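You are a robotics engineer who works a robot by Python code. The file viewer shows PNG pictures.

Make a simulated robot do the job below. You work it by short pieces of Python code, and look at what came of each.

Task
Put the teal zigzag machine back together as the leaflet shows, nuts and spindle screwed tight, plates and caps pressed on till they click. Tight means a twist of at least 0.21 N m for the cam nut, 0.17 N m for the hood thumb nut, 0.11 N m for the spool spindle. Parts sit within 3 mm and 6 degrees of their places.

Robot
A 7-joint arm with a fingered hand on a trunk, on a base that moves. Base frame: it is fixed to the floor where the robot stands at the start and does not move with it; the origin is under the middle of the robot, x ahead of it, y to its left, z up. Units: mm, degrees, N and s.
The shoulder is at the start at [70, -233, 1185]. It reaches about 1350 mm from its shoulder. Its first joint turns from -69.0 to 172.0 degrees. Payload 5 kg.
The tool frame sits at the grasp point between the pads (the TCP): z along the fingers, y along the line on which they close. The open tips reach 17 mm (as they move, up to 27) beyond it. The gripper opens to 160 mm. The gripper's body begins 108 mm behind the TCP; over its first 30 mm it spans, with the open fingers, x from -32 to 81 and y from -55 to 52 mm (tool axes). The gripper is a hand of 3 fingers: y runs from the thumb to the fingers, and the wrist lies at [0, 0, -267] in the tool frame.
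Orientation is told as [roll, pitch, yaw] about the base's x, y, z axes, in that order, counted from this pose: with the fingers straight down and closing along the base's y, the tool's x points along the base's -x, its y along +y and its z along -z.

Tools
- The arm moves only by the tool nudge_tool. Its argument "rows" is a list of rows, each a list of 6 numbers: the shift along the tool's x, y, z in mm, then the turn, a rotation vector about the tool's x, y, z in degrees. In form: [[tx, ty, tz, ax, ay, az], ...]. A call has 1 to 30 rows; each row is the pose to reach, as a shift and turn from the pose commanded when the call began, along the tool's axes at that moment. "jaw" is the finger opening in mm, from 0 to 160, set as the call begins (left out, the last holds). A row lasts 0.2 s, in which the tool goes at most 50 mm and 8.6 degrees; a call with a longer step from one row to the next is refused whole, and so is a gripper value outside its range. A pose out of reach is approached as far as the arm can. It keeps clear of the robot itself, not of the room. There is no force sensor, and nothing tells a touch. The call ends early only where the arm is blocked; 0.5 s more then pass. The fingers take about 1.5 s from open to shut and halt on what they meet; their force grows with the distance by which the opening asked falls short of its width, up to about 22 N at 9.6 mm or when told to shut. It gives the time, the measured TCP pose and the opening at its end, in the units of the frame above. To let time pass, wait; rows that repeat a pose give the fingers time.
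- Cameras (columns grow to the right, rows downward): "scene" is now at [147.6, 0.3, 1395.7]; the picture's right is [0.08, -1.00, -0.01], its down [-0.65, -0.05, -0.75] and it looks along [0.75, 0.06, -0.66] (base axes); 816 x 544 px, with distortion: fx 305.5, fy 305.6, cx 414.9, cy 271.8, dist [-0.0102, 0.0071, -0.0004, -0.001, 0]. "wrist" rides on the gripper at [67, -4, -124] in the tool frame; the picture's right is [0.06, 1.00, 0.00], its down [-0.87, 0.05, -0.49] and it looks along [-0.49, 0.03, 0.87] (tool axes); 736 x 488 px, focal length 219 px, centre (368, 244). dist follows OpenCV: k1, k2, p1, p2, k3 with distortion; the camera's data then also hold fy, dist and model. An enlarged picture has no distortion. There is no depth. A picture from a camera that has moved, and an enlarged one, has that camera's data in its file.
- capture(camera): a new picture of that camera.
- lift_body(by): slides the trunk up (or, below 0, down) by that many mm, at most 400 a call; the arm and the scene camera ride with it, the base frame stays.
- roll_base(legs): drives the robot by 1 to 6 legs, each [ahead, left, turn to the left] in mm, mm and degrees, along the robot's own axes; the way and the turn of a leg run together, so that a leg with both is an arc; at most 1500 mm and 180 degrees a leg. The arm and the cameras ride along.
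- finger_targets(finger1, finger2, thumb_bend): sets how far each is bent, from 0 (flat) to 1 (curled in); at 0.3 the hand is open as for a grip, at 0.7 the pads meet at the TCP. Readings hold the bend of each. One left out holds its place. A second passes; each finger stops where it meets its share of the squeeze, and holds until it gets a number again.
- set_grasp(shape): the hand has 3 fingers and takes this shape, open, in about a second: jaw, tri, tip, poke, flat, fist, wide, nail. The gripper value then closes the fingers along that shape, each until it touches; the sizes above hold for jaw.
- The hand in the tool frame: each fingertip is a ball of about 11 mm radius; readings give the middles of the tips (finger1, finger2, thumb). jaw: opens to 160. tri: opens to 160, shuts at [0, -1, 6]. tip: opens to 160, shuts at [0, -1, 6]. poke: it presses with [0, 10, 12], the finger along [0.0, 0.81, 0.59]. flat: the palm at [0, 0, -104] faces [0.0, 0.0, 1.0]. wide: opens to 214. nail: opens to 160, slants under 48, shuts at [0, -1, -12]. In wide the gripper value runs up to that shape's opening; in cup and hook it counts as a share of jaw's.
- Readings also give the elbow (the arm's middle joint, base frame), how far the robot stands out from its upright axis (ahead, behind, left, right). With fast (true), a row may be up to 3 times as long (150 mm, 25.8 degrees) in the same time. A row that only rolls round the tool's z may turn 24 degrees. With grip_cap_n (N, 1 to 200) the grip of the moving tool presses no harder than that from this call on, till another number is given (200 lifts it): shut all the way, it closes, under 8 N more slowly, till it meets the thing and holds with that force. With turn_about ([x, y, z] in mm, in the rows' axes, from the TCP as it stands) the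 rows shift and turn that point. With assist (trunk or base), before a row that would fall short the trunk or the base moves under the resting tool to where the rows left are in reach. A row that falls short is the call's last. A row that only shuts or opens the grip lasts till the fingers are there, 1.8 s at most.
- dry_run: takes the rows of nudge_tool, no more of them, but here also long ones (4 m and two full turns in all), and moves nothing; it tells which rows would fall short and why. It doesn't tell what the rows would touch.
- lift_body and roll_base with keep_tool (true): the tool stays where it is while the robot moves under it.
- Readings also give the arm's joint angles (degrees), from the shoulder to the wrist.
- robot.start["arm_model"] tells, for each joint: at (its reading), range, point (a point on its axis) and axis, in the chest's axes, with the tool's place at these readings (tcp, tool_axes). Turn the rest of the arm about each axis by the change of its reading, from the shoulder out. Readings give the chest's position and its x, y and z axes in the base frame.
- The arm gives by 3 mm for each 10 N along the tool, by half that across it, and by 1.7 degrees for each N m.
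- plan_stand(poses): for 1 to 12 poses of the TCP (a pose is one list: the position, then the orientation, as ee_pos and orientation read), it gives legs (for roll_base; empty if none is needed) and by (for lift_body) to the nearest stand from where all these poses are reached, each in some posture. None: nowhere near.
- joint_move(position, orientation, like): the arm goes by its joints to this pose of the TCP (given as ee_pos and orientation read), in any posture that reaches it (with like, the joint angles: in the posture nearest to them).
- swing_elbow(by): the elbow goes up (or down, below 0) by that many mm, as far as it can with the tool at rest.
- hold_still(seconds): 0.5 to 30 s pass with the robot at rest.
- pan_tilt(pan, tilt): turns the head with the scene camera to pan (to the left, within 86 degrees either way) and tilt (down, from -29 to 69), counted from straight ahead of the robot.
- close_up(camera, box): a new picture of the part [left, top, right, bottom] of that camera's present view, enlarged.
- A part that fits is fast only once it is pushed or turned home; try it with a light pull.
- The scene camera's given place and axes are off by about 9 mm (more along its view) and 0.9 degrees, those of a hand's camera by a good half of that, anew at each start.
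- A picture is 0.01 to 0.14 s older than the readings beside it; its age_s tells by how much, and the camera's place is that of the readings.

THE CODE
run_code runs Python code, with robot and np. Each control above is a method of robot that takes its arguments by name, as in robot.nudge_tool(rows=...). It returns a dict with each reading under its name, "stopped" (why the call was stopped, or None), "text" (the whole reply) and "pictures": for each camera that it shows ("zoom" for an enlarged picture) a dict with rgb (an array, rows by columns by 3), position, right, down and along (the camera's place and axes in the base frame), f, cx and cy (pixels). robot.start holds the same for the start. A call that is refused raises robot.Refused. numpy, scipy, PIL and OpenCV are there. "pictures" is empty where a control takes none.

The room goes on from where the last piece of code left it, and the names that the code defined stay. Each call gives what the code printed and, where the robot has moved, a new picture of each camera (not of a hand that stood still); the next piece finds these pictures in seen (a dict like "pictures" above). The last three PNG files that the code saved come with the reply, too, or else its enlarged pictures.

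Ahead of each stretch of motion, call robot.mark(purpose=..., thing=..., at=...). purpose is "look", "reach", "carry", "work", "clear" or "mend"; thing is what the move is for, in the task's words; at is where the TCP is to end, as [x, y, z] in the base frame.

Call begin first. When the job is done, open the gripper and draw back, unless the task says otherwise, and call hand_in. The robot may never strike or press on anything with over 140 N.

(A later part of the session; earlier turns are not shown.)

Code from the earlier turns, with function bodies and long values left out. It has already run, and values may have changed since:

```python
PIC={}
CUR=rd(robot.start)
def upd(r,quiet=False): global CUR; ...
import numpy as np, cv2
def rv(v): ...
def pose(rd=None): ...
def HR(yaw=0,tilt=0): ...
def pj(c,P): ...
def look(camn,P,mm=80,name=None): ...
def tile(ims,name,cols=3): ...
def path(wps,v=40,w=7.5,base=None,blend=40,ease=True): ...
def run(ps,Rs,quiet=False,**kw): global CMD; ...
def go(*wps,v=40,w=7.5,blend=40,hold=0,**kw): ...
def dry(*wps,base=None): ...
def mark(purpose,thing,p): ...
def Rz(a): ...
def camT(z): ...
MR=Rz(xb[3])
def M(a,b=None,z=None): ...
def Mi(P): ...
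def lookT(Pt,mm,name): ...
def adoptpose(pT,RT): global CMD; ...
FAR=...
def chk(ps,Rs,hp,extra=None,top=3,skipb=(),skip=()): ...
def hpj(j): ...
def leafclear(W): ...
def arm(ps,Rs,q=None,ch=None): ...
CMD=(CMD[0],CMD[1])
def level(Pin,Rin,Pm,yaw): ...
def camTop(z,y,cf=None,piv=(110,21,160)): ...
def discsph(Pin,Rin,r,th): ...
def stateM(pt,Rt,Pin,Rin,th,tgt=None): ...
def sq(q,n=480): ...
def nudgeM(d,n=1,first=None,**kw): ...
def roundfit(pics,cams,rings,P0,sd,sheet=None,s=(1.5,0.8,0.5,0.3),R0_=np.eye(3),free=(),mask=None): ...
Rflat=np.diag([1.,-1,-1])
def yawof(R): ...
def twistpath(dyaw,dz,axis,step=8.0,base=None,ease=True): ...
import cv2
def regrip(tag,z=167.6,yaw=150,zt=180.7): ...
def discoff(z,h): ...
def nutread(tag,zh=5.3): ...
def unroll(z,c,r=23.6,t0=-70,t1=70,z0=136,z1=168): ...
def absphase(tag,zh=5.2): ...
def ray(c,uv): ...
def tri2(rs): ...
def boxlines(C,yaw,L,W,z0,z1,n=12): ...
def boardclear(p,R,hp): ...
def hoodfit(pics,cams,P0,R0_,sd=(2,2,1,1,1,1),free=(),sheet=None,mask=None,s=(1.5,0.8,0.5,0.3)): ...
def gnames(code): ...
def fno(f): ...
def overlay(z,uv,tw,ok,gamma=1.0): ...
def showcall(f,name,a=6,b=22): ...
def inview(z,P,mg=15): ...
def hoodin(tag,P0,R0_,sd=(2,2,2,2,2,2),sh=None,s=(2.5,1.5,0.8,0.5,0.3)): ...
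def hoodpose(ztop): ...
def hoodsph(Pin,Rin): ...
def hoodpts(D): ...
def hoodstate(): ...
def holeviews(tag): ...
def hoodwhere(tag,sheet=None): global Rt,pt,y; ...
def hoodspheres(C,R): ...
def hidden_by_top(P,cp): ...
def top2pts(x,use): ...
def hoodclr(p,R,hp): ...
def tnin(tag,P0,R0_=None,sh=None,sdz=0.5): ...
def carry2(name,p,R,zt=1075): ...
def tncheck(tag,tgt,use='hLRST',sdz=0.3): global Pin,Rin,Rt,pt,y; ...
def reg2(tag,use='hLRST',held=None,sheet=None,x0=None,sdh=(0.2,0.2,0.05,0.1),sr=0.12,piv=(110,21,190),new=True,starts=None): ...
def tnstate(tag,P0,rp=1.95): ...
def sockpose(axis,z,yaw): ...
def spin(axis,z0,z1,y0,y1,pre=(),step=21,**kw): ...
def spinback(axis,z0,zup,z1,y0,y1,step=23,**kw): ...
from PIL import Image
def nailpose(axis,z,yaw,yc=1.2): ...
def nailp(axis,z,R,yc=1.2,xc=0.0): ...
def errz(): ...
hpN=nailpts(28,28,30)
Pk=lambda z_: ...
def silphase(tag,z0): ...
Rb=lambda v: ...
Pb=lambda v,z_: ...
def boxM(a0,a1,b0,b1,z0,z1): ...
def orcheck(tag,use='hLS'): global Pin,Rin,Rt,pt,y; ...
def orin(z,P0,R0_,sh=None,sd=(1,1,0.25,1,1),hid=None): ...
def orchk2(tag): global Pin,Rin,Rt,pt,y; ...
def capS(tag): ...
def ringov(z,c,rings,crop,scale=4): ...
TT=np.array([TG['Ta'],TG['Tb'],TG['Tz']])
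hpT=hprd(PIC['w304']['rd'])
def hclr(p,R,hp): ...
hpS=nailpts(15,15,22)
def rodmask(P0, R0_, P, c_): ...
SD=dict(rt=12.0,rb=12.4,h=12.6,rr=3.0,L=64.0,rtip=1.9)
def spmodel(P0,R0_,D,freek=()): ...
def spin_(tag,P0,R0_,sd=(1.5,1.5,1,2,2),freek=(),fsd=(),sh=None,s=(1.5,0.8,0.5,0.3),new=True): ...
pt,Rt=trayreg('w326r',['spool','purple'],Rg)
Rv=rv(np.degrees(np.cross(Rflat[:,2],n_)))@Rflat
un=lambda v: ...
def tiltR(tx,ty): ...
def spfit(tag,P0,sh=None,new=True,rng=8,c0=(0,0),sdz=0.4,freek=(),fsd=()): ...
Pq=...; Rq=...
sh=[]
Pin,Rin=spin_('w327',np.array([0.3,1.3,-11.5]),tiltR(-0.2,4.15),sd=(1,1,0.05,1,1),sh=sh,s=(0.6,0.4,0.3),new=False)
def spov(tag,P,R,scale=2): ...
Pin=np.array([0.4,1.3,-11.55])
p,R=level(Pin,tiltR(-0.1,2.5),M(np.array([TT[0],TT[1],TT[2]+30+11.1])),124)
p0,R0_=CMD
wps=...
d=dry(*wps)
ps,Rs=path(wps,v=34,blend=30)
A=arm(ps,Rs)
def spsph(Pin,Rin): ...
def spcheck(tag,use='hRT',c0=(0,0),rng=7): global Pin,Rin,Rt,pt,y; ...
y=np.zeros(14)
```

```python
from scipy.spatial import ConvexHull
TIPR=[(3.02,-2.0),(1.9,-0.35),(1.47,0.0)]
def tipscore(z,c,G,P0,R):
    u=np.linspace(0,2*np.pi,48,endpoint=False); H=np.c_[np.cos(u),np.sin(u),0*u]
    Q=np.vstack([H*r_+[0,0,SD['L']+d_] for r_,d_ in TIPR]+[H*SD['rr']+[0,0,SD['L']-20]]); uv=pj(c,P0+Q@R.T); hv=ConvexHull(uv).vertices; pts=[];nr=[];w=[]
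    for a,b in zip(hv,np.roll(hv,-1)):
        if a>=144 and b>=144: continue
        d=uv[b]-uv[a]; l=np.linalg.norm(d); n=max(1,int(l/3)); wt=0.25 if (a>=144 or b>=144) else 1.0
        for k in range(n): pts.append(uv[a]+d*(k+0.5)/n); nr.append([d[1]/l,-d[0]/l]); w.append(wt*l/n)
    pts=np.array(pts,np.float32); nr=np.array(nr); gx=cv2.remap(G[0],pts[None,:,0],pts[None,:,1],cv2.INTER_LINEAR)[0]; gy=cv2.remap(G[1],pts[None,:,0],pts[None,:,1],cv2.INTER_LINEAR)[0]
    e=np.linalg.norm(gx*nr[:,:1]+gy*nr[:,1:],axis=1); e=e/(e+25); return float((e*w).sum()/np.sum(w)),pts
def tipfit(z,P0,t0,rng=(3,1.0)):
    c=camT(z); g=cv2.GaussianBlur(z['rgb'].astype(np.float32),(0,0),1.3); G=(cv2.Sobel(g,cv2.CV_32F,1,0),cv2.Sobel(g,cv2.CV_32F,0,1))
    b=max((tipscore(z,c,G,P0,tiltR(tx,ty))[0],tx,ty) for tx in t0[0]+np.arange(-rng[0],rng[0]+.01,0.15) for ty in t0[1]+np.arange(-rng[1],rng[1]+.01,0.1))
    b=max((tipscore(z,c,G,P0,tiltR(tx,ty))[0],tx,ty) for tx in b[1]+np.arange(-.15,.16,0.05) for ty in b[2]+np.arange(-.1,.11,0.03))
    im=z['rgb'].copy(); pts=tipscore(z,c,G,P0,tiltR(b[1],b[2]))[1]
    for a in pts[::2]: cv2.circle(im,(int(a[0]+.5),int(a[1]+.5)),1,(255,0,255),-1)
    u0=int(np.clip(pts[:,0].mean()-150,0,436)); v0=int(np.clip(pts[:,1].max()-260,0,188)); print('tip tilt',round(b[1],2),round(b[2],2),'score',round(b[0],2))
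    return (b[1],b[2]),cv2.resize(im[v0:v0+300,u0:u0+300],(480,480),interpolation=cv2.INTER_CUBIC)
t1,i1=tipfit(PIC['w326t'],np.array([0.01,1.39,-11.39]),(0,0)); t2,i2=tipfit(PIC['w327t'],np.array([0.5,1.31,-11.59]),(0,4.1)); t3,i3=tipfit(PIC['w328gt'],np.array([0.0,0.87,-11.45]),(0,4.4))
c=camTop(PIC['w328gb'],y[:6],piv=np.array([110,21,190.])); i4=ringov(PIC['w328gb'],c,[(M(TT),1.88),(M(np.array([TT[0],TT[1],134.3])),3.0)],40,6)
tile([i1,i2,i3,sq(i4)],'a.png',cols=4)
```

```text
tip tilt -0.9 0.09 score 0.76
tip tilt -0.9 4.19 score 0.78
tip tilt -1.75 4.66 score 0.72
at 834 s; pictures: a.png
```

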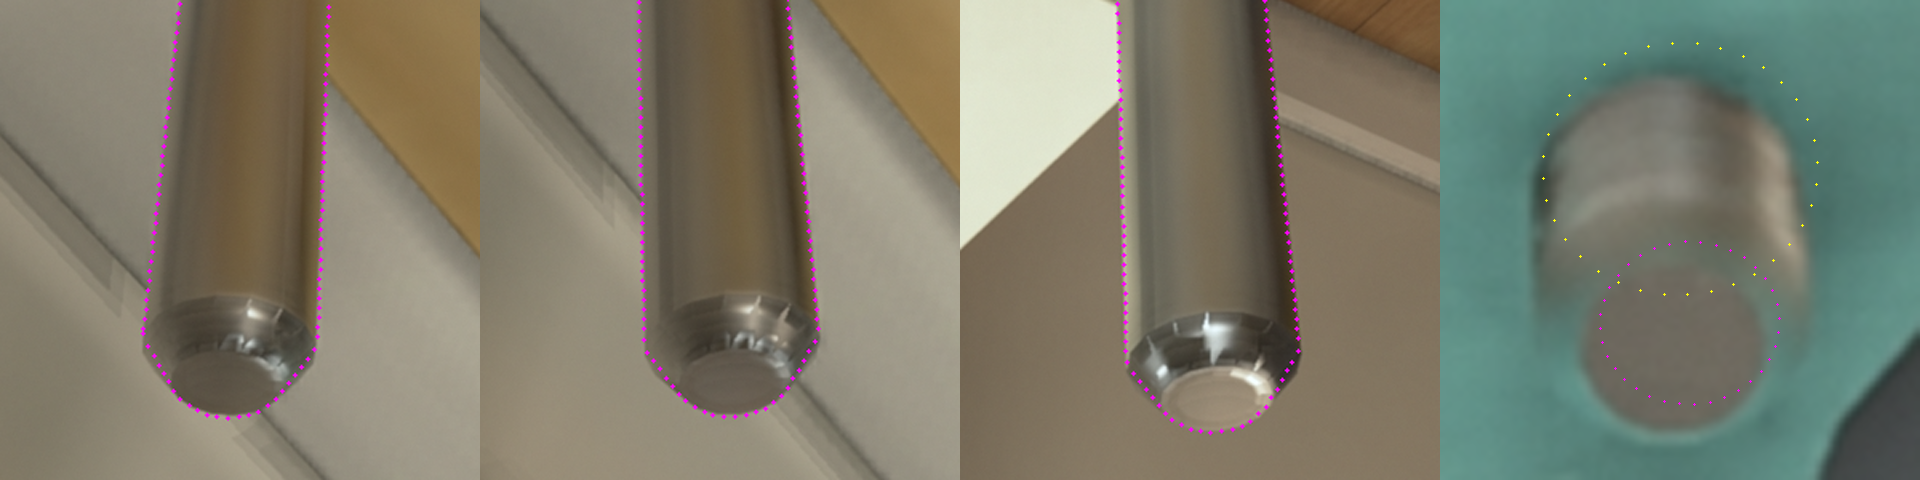

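```python
z=PIC['w328gb']; c=camTop(z,y[:6],piv=np.array([110,21,190.]))
Pq,_,q=roundfit([z],[c],[(1.9,0,'a')],M(TT)+Rt@np.array([-0.63,-0.36,0]),(0.5,0.5,0.001,0.001,0.001),None,(0.3,0.2))
TE=Mi(Pq); print('stud seen at',TE,TE-TT)
def spcheck(tag,use='hR',t0=None):
    global Pin,Rin,pt,Rt,y
    sh=[]; t0=np.degrees(np.arcsin(Rin[:2,2])) if t0 is None else t0
    P,R=spin_(tag+'g',np.array([Pin[0],Pin[1],Pin[2]]),tiltR(*t0),sd=(1,1,0.05,0.5,2),sh=sh,s=(1.0,0.6,0.4,0.3)); g0=sh[-2]
    t,im=tipfit(PIC[tag+'gt'],P,np.array(t0)+[-0.76,0],rng=(3,2.5)); Rin=tiltR(t[0]+0.76,t[1]); Pin=P
    pt,Rt,y=reg2(tag,use=use,held=spsph(Pin,Rin),sheet=sh,x0=y[:6]); o=stateM(pt,Rt,Pin,Rin,11.1,TE); tile([sq(q) for q in [g0,im]+sh[-2:]],'a.png',cols=4); return o
Pin=np.array([0.0,0.87,-11.5]); Rin=tiltR(-1.0,4.6); stateM(pt,Rt,Pin,Rin,11.1,TE)
adoptpose(pt,Rt)
p,R=level(Pin,Rin,M(np.array([TE[0],TE[1],TE[2]+2.5+11.1])),124)
print(hclr(p,R,hpS),hclr(p-[0,0,8],R,hpS))
mark('carry','spool spindle',p-[0,0,7])
r=run([p+[0,0,18],p+[0,0,8],p+[0,0,2],p],[R]*4)
o=spcheck('w329')
```

```text
stud seen at [243.71  21.   142.06] [-0.69 -0.07 -0.01]
part bottom - target [-3.03  3.74 30.78]  top-target [-2.91  3.38 41.88] tilt(a,b) [ 0.6  -1.87]
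((11.1, 'thm'), (35.1, 'thm')) ((10.2, 'thm'), (35.0, 'thp'))
t 835.7 stop None T [218.26 486.46 966.2 ] ori [4.6, -0.9, 155.9] w 13.0 tips [[15.7, 15.3, -11.6], [-14.9, 15.3, -12.9], [0.1, -21.7, -13.3]] q [115.6, 37.7, -119.2, 119.1, -71.4, 15.3, -36.5] elb [ 595.22  402.61 1470.7 ]
  err [2.26 0.63 0.71] [ 0.06 -0.08  0.34]
spindle in hand [  0.04   0.92 -11.61] tilt [-0.76  4.83] {}
tip tilt -1.76 4.96 score 0.72
reg [-0.64 -0.78  1.16  0.2   0.13 -0.05] hood [-0.01 -0.   -0.    0.01] tool [244.49  21.74 143.83] yaw 124.2 scores [0.87, 0.87]
part bottom - target [0.93 0.95 2.31]  top-target [ 0.94  0.88 13.41] tilt(a,b) [ 0.01 -0.35]
at 836 s; pictures: scene, wrist, a.png
```

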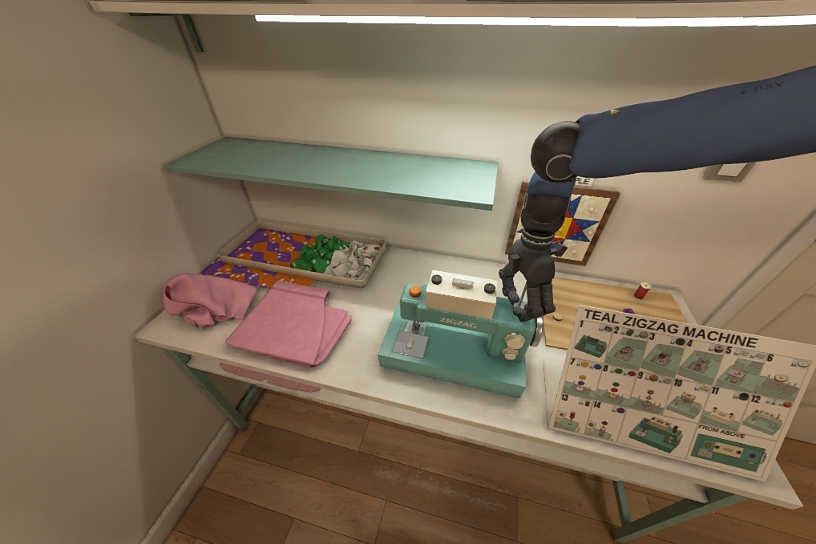

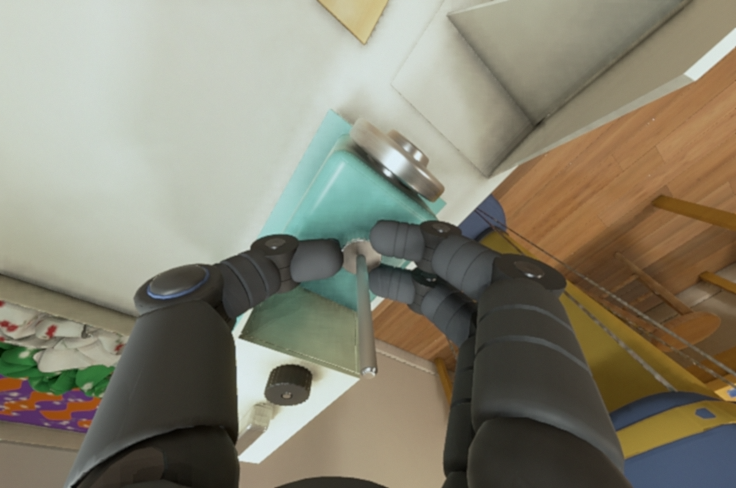

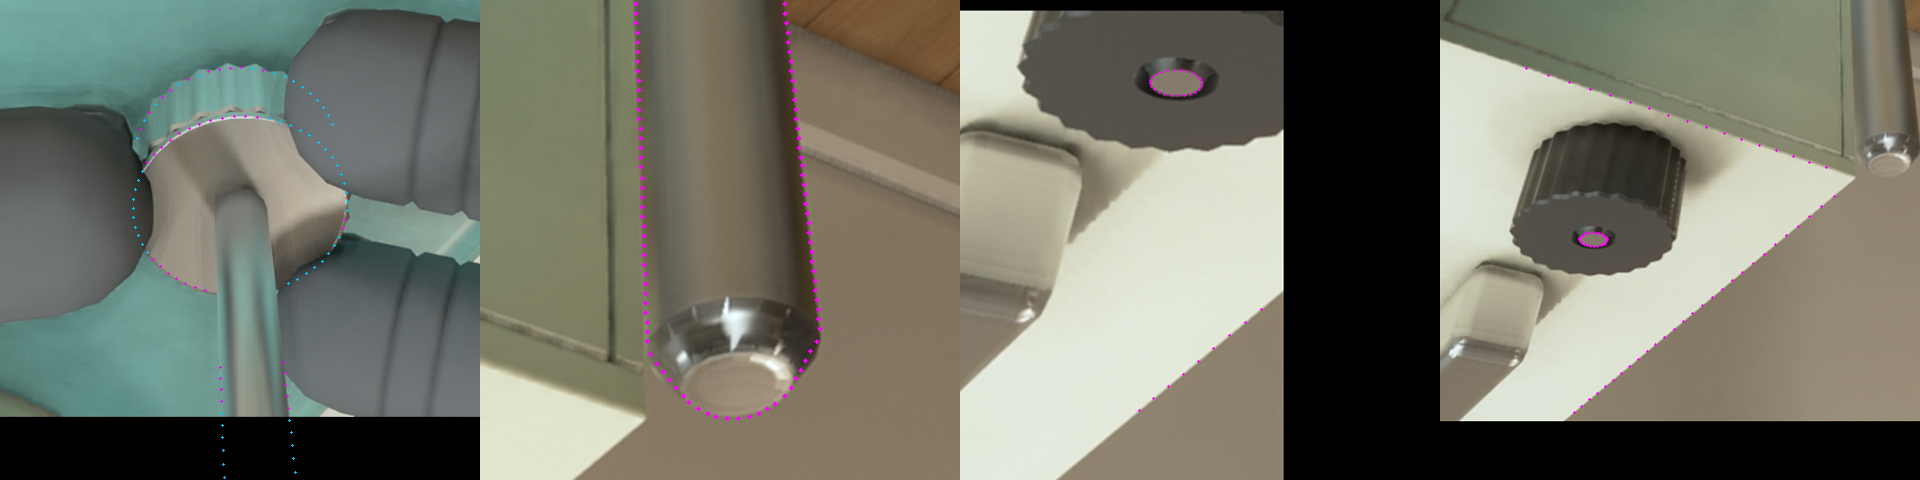

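```python
adoptpose(pt,Rt); rz0=Mi(pose()[0])[2]
r=nudgeM([0,0,-5.6],n=3,first=[-0.7,-0.9,-0.8])
print('reading dz',Mi(pose()[0])[2]-rz0)
o=spcheck('w330')
```

```text
t 836.8 stop None T [217.08 486.25 960.7 ] ori [4.6, -0.9, 155.9] w 13.0 tips [[15.7, 15.3, -11.6], [-14.9, 15.3, -12.9], [0.1, -21.7, -13.3]] q [115.2, 37.6, -119.2, 119.2, -71.2, 14.8, -36.3] elb [ 594.14  404.68 1466.8 ]
  err [0.86 0.42 1.92] [0.   0.11 0.1 ]
reading dz -5.5
spindle in hand [  0.46   0.48 -11.73] tilt [-1.64  4.72] {}
tip tilt -1.76 4.75 score 0.72
reg [-0.49 -0.48  0.91  0.13  0.19 -0.09] hood [ 0.    0.02 -0.   -0.01] tool [243.72  20.33 138.76] yaw 124.2 scores [0.86, 0.86]
part bottom - target [ 0.29  0.1  -2.68]  top-target [0.27 0.07 8.42] tilt(a,b) [-0.13 -0.15]
at 837 s; pictures: scene, wrist, a.png
```

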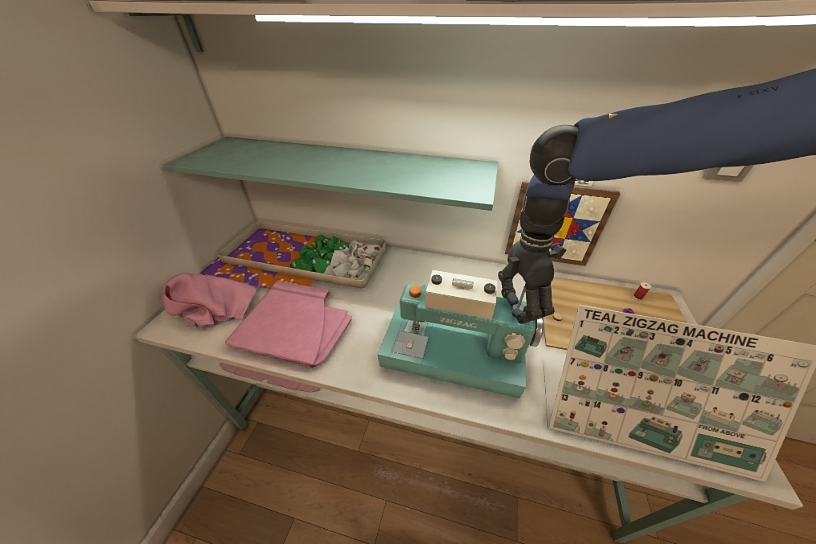

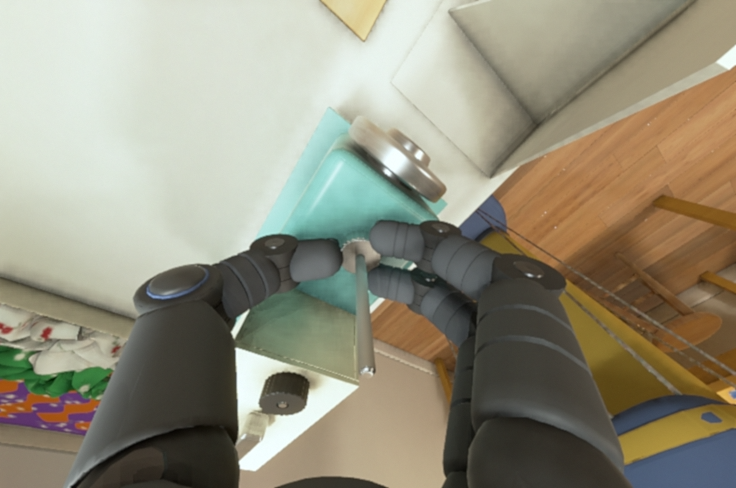

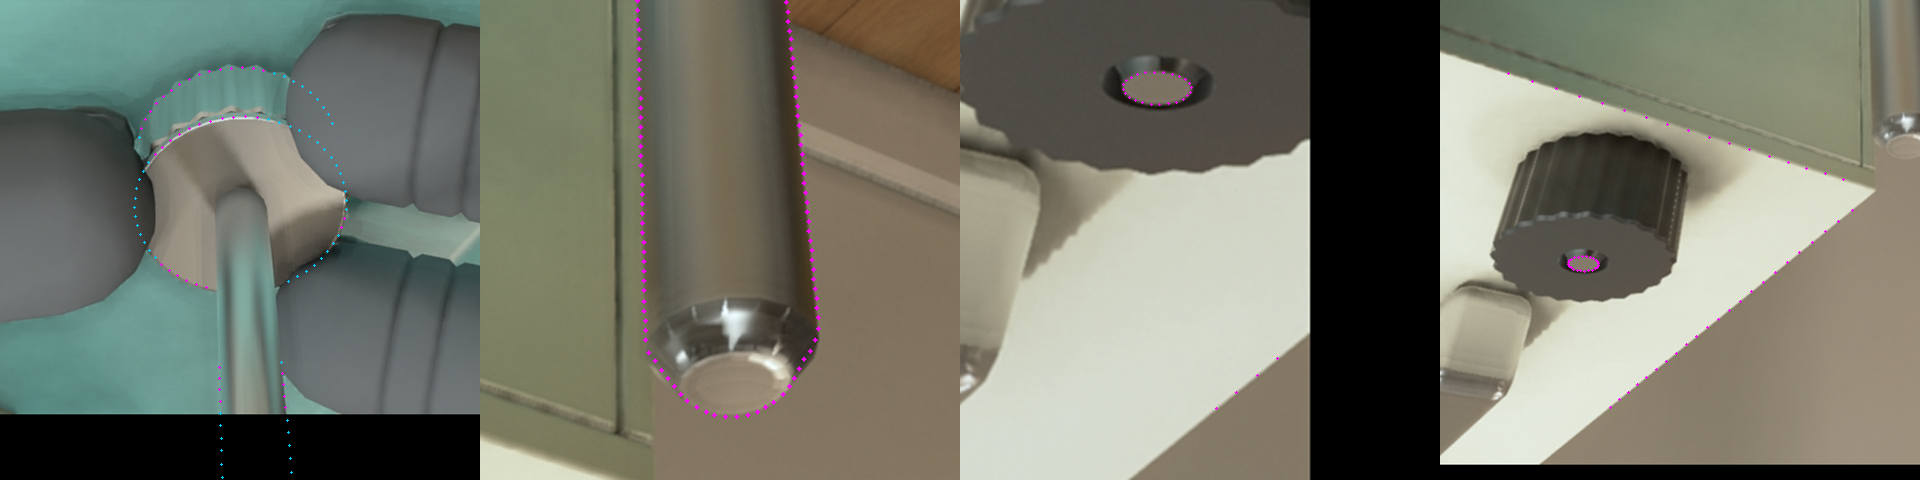

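```python
AX=np.array([TE[0]+0.1,TE[1]+0.05,0]); AXc=Mi(CMD[0]+CMD[1]@Pin); print(AXc)
ps,Rs=twistpath(-62,-1.0,[AXc[0],AXc[1],150],step=13)
ps=[p_-[0,0,0.5] for p_ in ps]
print([hclr(p_,R_,hpS)[0] for p_,R_ in zip(ps,Rs)])
mark('work','spool spindle',ps[-1])
r=run(ps,Rs,fast=True); print('reading dz',Mi(pose()[0])[2]-rz0)
o=spcheck('w331',use='hLR')
```

```text
[244.06  21.58 149.15]
[(16.6, 'thm'), (29.4, 'thm'), (29.7, 'f2d'), (19.7, 'f2m'), (10.1, 'f2m'), (5.9, 'f2m')]
t 838.4 stop None T [215.93 484.96 959.7 ] ori [4.6, -0.9, 93.7] w 13.4 tips [[14.8, 15.0, -13.4], [-14.8, 15.1, -13.1], [0.2, -21.6, -12.4]] q [111.8, 42.1, -115.1, 120.2, -70.7, 12.5, 24.2] elb [ 631.05  396.54 1436.5 ]
  err [ 0.23 -1.49  2.42] [ 0.09  0.05 -0.1 ]
reading dz -6.5
spindle in hand [ -0.1    0.09 -11.72] tilt [-0.39  4.76] {}
tip tilt -2.11 4.87 score 0.74
reg [-0.7   0.88  0.86 -0.08  0.19 -0.1 ] hood [-0.   -0.01 -0.01 -0.02] tool [243.7   20.61 138.3 ] yaw 62.08 scores [0.91, 0.91]
part bottom - target [ 0.57  0.32 -3.16]  top-target [0.42 0.29 7.94] tilt(a,b) [-0.76 -0.15]
at 838 s; pictures: scene, wrist, a.png
```

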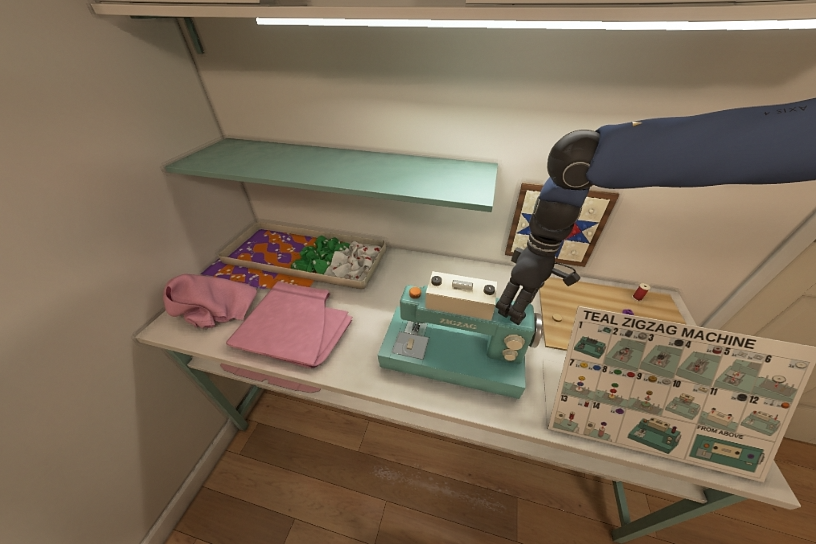

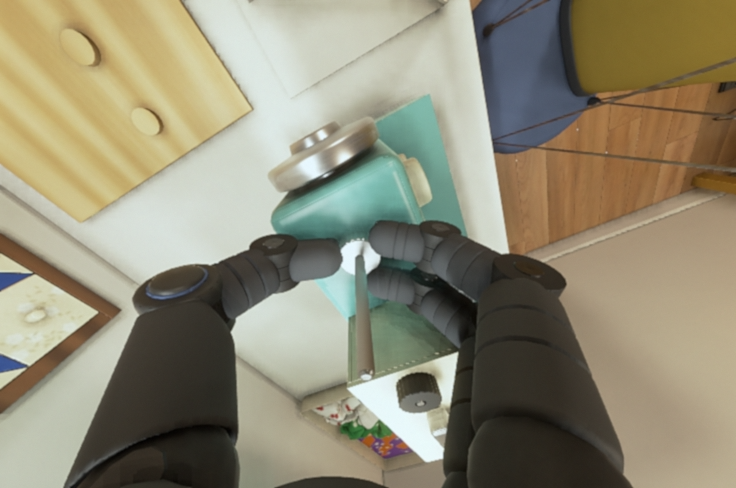

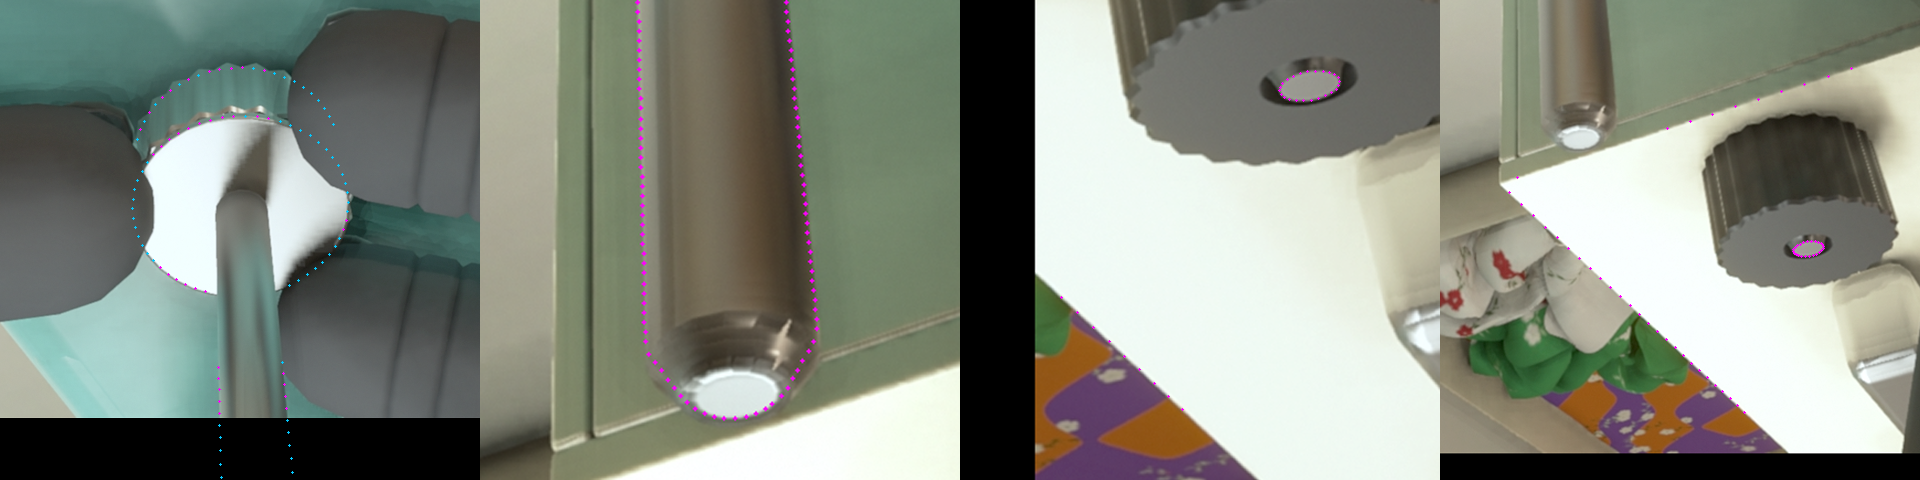

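```python
adoptpose(pt,Rt); stop_=150.0
TA=np.array([TE[0]+0.3,TE[1]+0.2,0])
mark('work','spool spindle',sockpose(TA,stop_+20,146)[0])
p0,R0_=CMD
r=run([p0+[0,0,0.3]],[R0_],jaw=34)
wps=[(p0+[0,0,12],Rz(6)@R0_),sockpose(TA,174,90)]
ps,Rs=path(wps,v=14,w=8,blend=8); print([hclr(p_,R_,hpN)[0] for p_,R_ in zip(ps,Rs)])
r=run(ps,Rs,quiet=True)
r=upd(robot.set_grasp(shape='tip'))
r=run([CMD[0]],[CMD[1]],jaw=10,grip_cap_n=9)
print(CUR['fingertips'])
Pin=np.array([0,2.9,24.0]); Rin=Rflat
sh=[]; pt,Rt,y=reg2('w332',use='hLR',held=spsph(Pin,Rin),sheet=sh,x0=y[:6])
P0s=Rt.T@(M(np.array([TA[0],TA[1],stop_]))-pt); print(P0s)
z=lookT(list(P0s+[0,0,-25]),110,'w332z'); zs=look('scene',M(np.array([TA[0],TA[1],165])),60,'s332')
Image.fromarray(z['rgb']).save('a.png'); Image.fromarray(zs['rgb']).save('b.png')
```

```text
t 839.8 stop None T [216.07 485.   959.3 ] ori [4.7, -1.1, 93.8] w 32.0 tips [[15.3, 26.9, -10.3], [-14.9, 27.0, -11.6], [0.8, -28.6, -13.0]] q [111.8, 42.1, -115.0, 120.2, -70.7, 12.5, 24.1] elb [ 631.05  396.54 1436.5 ]
  err [-0.07 -0.61 -0.66] [-0.13  0.46  0.13]
[(6.4, 'f2m'), (12.0, 'f2m'), (17.7, 'f2m'), (23.2, 'f2d'), (27.1, 'f2d'), (28.6, 'f2d')]
t 842.2 stop None T [216.6  488.54 994.8 ] ori [0.4, -0.6, 121.4] w 157.3 tips [[14.7, 86.8, 6.4], [-15.9, 87.3, 6.9], [-0.3, -91.5, 5.2]] q [116.2, 40.4, -115.7, 121.7, -72.5, 12.7, -1.1] elb [ 618.34  390.38 1468.7 ]
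t 845.3 stop None T [216.6  488.54 994.9 ] ori [0.4, -0.6, 121.4] w 10.0 tips [[15.3, 11.9, 5.3], [-15.0, 11.6, 5.7], [-0.3, -16.6, 4.3]] q [116.2, 40.4, -115.7, 121.7, -72.5, 12.7, -1.1] elb [ 618.34  390.38 1468.7 ]
  err [ 0.17 -0.56 -0.46] [-0.4  0.6 -0.2]
[[15.3, 11.9, 5.3], [-15.0, 11.6, 5.7], [-0.3, -16.6, 4.3]]
reg [-2.72 -0.06  1.15  0.2   0.15 -0.03] hood [ 0.2   0.01  0.05 -0.1 ] tool [243.94  24.33 172.69] yaw 89.77 scores [0.89, 0.89]
[ 0.29  2.95 22.71]
at 845 s; pictures: scene, wrist, a.png, b.png
```

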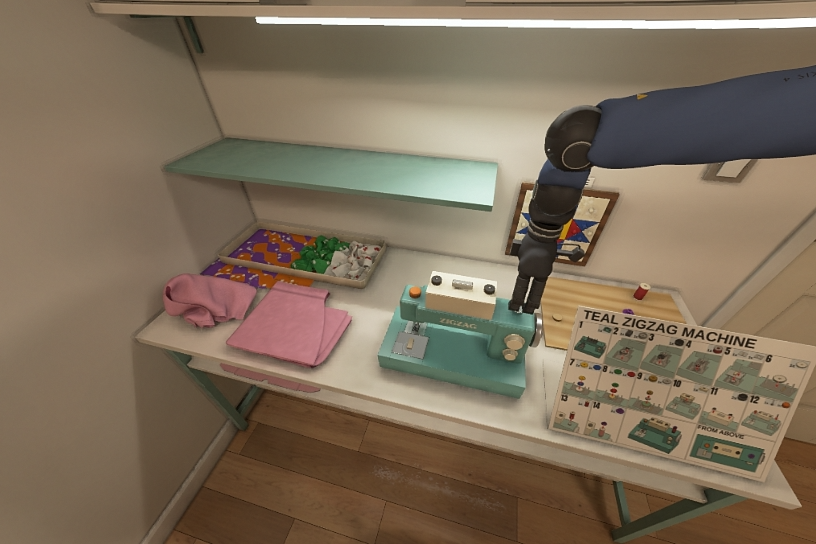

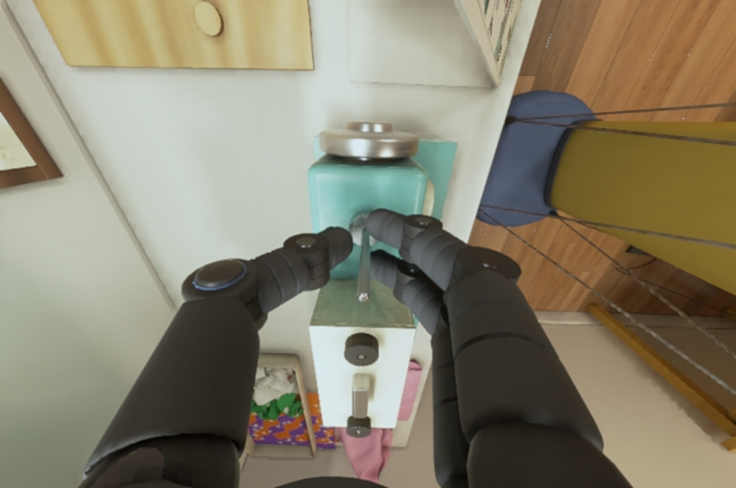

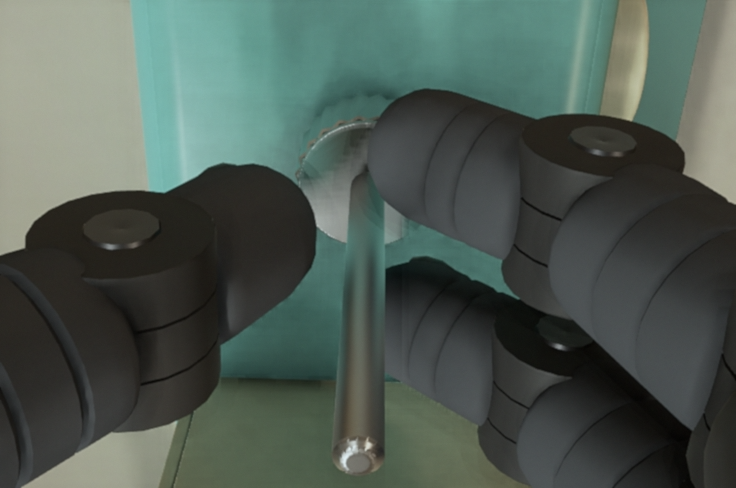

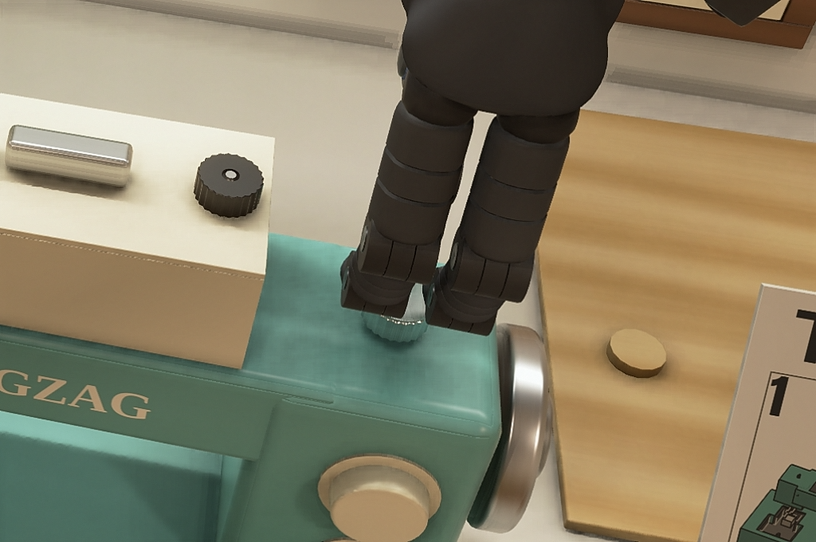

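```python
YC=2.3
def tipz(tag,ax=None,z0=217.3,show=True):
    """height of the rod's tip, from the ray through its flat top and the known axis"""
    global pt,Rt,y
    ax=TA if ax is None else ax
    p_,R_=pose(); Pg=np.array([0,YC,Mi(CMD[0])[2]+2-(z0-67.3)])
    pt,Rt,y=reg2(tag,use='hLR',held=spsph(Pg,Rflat),x0=y[:6])
    Pt=Rt.T@(M(np.array([ax[0],ax[1],z0]))-pt); z=lookT(list(Pt+[0,0,6]),30,tag+'t')
    Pb=Pt+[0,0,SD['L']]; n_=Rt.T@MR[:,2]; t0=np.degrees(np.arcsin(n_[:2])); Pb=Pt-n_*SD['L']
    t,im=tipfit(z,Pb,t0+[-0.76,0],rng=(4,2.0)); Q=Mi(pt+Rt@(Pb+tiltR(t[0]+0.76,t[1])[:,2]*SD['L'])); C=Mi(pt+Rt@np.array(camT(z)['position']))
    d=Q-C; k=((ax[:2]-C[:2])@d[:2])/(d[:2]@d[:2]); X=C+k*d; print(tag,'tip z',round(X[2],2),'side miss',np.round(X[:2]-ax[:2],2)); return X[2],im
zt0,im0=tipz('w333')
adoptpose(pt,Rt)
def strokes(n,top,y0=148,y1=46,zoff=11.0,up=19.0,adv=0.27,first=None,**kw):
    Q=[]; ycur=yawof(CMD[1]) if first is None else first
    for k in range(n):
        Q+=[sockpose(TA,top+up,ycur+3)]+[sockpose(TA,top+up,v) for v in np.linspace(ycur+3,y0,int(np.ceil((y0-ycur-3)/24))+1)[1:]]
        Q+=[sockpose(TA,top+zoff+1.0,y0),sockpose(TA,top+zoff,y0-2)]
        ys_=np.linspace(y0-2,y1,int(np.ceil((y0-2-y1)/24.5))+1)[1:]; Q+=[sockpose(TA,top+zoff-adv*(y0-v)/(y0-y1),v) for v in ys_]+[sockpose(TA,top+zoff-adv,y1)]
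        top-=adv; ycur=y1
    print(len(Q),'rows; clear',min(hclr(*q,hpT)[0][0] for q in Q),min(hclr(*q,hpT)[1][0] for q in Q))
    return run([q[0] for q in Q],[q[1] for q in Q],fast=True,**kw)
mark('work','spool spindle',sockpose(TA,stop_+11,46)[0])
r=strokes(1,zt0-67.3,grip_cap_n=6)
zt1,im=tipz('w334')
zs=look('scene',M(np.array([TA[0],TA[1],165])),60,'s334'); z=lookT([0,2,0],110,'w334z')
tile([im0,im,sq(z['rgb'])],'a.png',cols=3); Image.fromarray(zs['rgb']).save('b.png')
```

```text
reg [-2.71 -0.06  1.15  0.2   0.15 -0.03] hood [ 0.19  0.01  0.04 -0.1 ] tool [243.94  24.33 172.69] yaw 89.78 scores [0.89, 0.89]
tip tilt -0.6 0.55 score 0.77
w333 tip z 216.62 side miss [-0.   -0.12]
12 rows; clear 3.3 10.7
t 848.2 stop None T [218.28 487.63 982.9 ] ori [-0.3, -0.1, 78.0] w 10.0 tips [[15.1, 14.5, 5.6], [-15.0, 15.5, 5.6], [-0.2, -18.2, 4.8]] q [114.0, 40.6, -114.1, 121.9, -74.1, 10.6, 42.5] elb [ 616.73  395.6  1455.9 ]
  err [ 0.24 -0.22  1.49] [ 0.29 -0.14  0.4 ]
reg [-0.62  0.2   0.91  0.07  0.1  -0.09] hood [ 0.    0.   -0.   -0.03] tool [246.42  22.87 162.12] yaw 46.45 scores [0.91, 0.91]
tip tilt -0.8 -0.42 score 0.85
w334 tip z 217.41 side miss [0.12 0.12]
at 848 s; pictures: scene, wrist, a.png, b.png
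```

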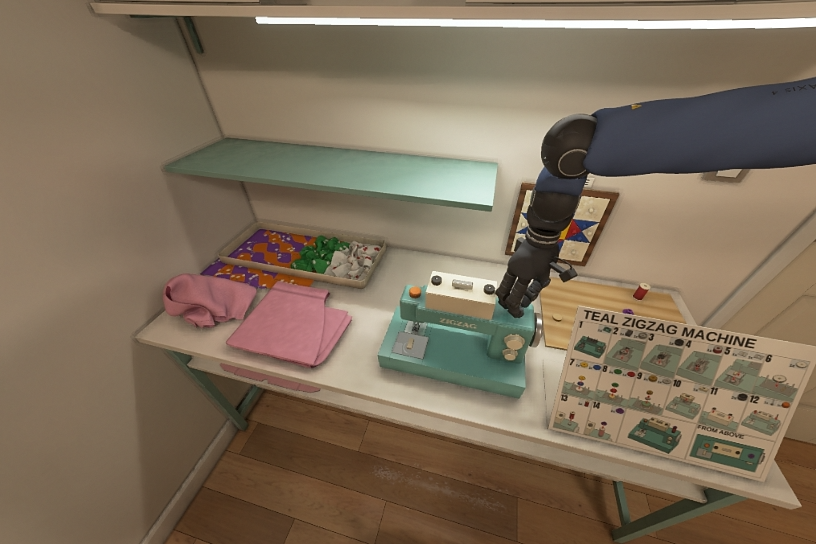

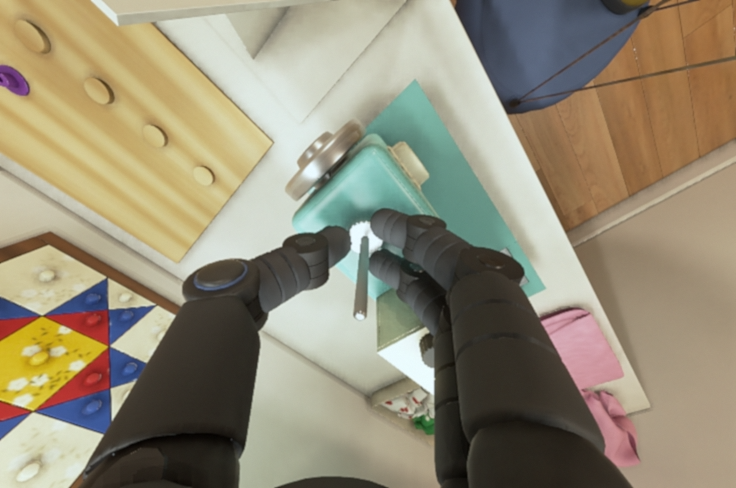

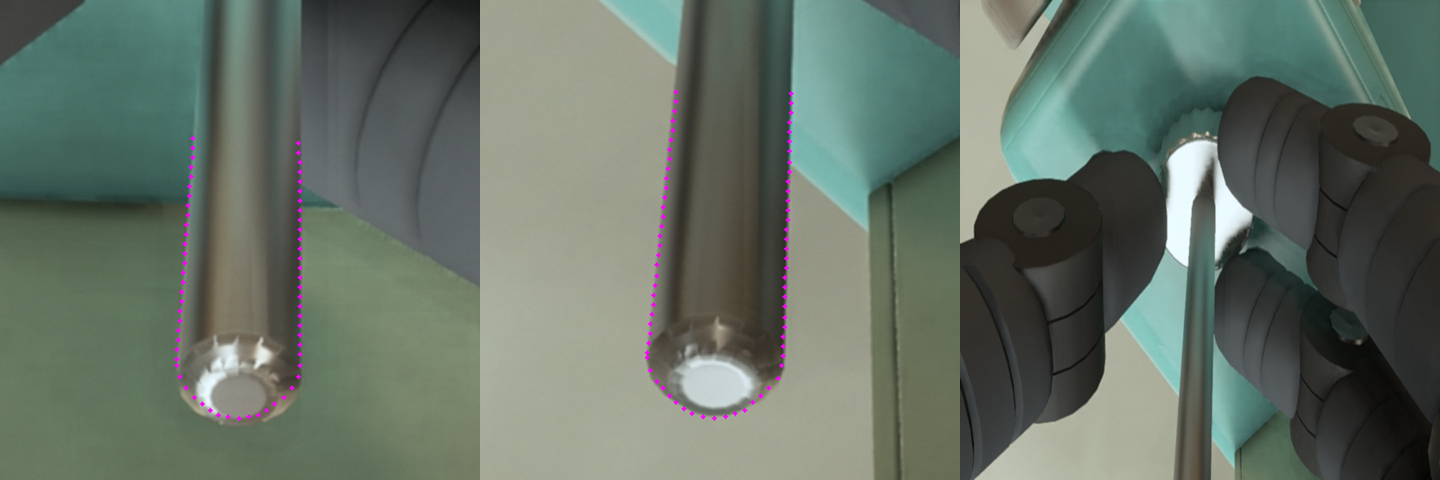

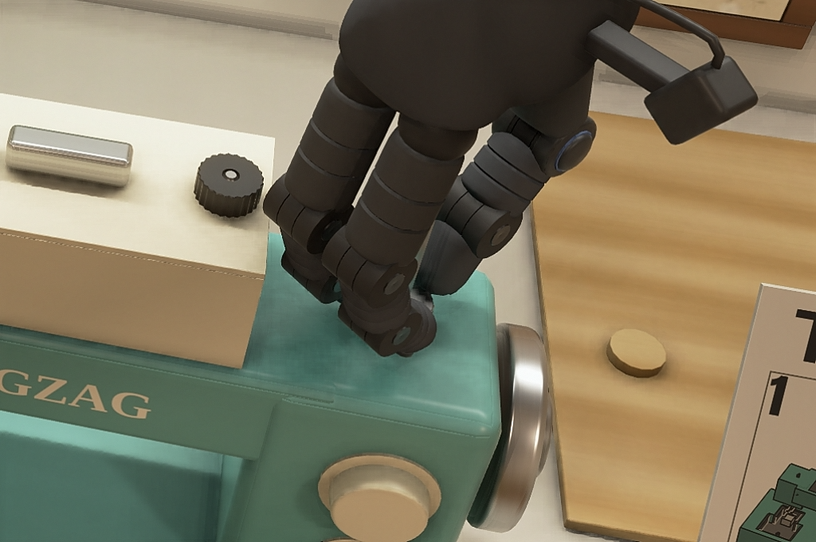

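```python
top_=zt0-67.3-0.27-0.3
r=strokes(2,top_); top_-=0.54
zt2,im0=tipz('w335')
r=strokes(2,top_); top_-=0.54
zt3,im=tipz('w336')
z=lookT([0,2,0],110,'w336z'); tile([im0,im,sq(z['rgb'])],'a.png',cols=3)
```

```text
28 rows; clear 3.1 10.6
t 854.2 stop None T [218.66 486.34 982.6 ] ori [-0.3, -0.3, 77.9] w 9.6 tips [[14.7, 16.0, 5.9], [-14.9, 16.7, 7.4], [-0.2, -18.2, 4.8]] q [116.4, 39.8, -117.5, 122.3, -71.2, 11.0, 43.1] elb [ 614.32  393.21 1473.9 ]
  err [ 0.62 -1.51  2.03] [0.42 0.01 0.3 ]
reg [-0.84 -0.42  0.88  0.03  0.12 -0.15] hood [-0.    0.    0.   -0.02] tool [246.03  23.34 160.26] yaw 46.37 scores [0.91, 0.91]
tip tilt -0.79 -0.44 score 0.87
w335 tip z 217.15 side miss [0.13 0.13]
28 rows; clear 2.9 10.6
t 860.1 stop None T [218.36 487.58 982.6 ] ori [-0.2, -0.2, 78.0] w 10.2 tips [[14.7, 16.0, 5.9], [-15.4, 16.2, 5.9], [-0.2, -18.2, 4.8]] q [116.3, 39.9, -117.3, 122.2, -71.4, 11.1, 42.9] elb [ 614.52  392.96 1471.4 ]
  err [ 0.33 -0.28  2.57] [0.28 0.01 0.4 ]
reg [-0.81 -0.27  0.89 -0.03  0.06 -0.14] hood [ 0.  0. -0. -0.] tool [245.83  23.63 159.47] yaw 46.46 scores [0.91, 0.91]
tip tilt -0.45 -0.35 score 0.86
w336 tip z 216.83 side miss [0.04 0.04]
at 860 s; pictures: scene, wrist, a.png
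```

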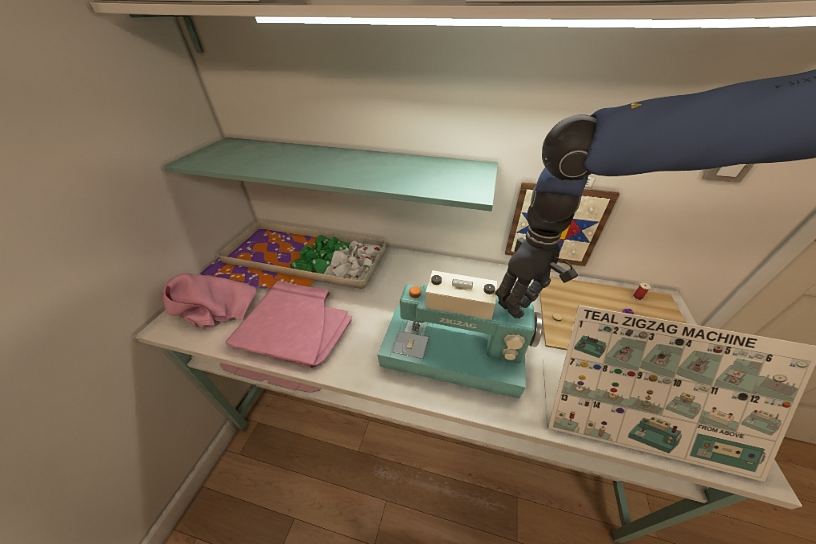

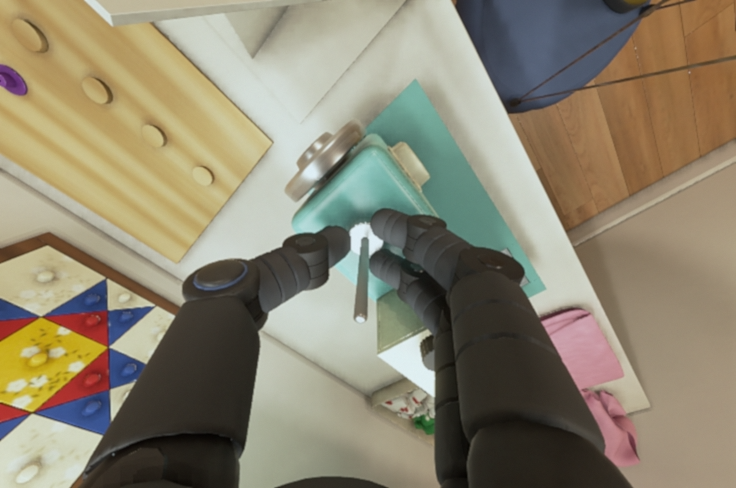

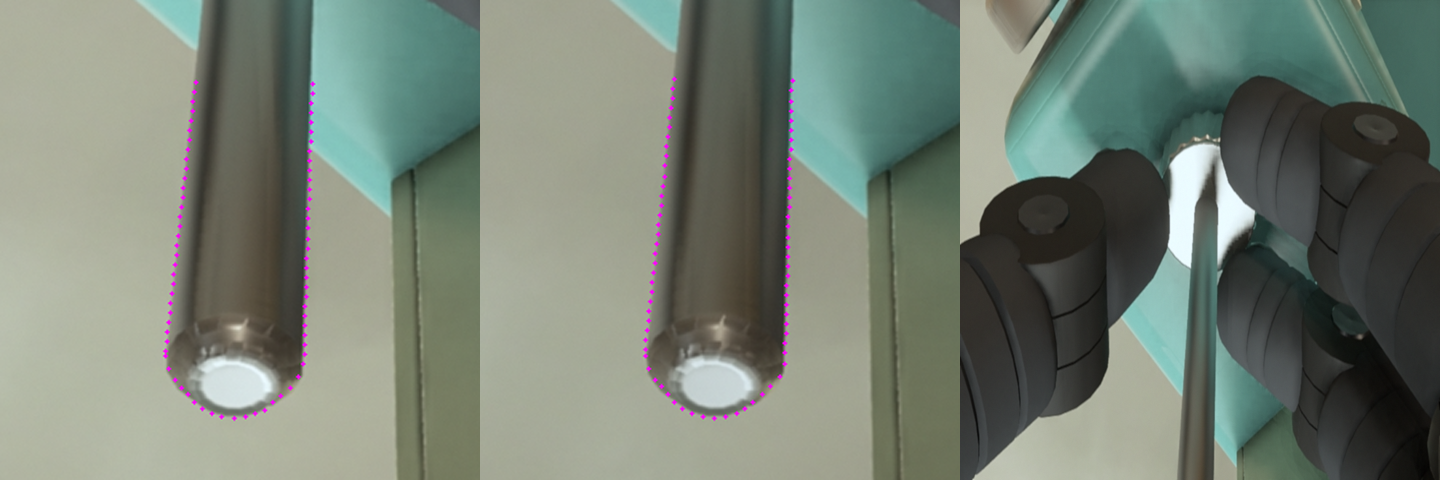

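```python
def strokes2(n,top,y0=148,y1=46,zoff=11.0,up=19.0,adv=0.27,lead=False,**kw):
    Q=[]
    def back(top): return [sockpose(TA,top+up,y1+1)]+[sockpose(TA,top+up,v) for v in np.linspace(y1+1,y0,int(np.ceil((y0-y1-1)/24))+1)[1:]]
    if lead: Q+=back(top)
    for k in range(n):
        Q+=[sockpose(TA,top+zoff+0.7,y0),sockpose(TA,top+zoff,y0-2)]
        ys_=np.linspace(y0-2,y1,int(np.ceil((y0-2-y1)/24.5))+1)[1:]; Q+=[sockpose(TA,top+zoff-adv*(y0-v)/(y0-y1),v) for v in ys_]+[sockpose(TA,top+zoff-adv,y1)]
        top-=adv; Q+=back(top)
    print(len(Q),'rows; clear',min(hclr(*q,hpT)[0][0] for q in Q),min(hclr(*q,hpT)[1][0] for q in Q))
    return run([q[0] for q in Q],[q[1] for q in Q],fast=True,**kw)
r=strokes2(1,top_,lead=True); top_-=0.27
zt4,im=tipz('w337',z0=216.5)
zs=look('scene',M(np.array([TA[0],TA[1],165])),60,'s337'); z=lookT([0,2,10],110,'w337z')
tile([im,sq(z['rgb'])],'a.png',cols=2); Image.fromarray(zs['rgb']).save('b.png')
```

```text
20 rows; clear 2.9 10.6
t 864.6 stop None T [213.56 486.07 989.4 ] ori [-0.1, 0.3, -179.8] w 10.8 tips [[14.7, 16.0, 5.9], [-14.9, 15.2, 6.3], [0.1, -17.0, 5.4]] q [120.9, 37.8, -122.5, 122.5, -67.0, 13.2, -58.1] elb [ 602.07  382.07 1504.2 ]
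  err [-0.93 -1.35  1.64] [ 0.31 -0.07  0.6 ]
reg [ 0.41 -1.97  0.28 -0.08  0.21 -0.13] hood [-0. -0. -0. -0.] tool [240.96  22.44 167.15] yaw 148.56 scores [0.85, 0.86]
tip tilt -0.13 0.02 score 0.8
w337 tip z 216.26 side miss [-0.08  0.05]
at 865 s; pictures: scene, wrist, a.png, b.png
```

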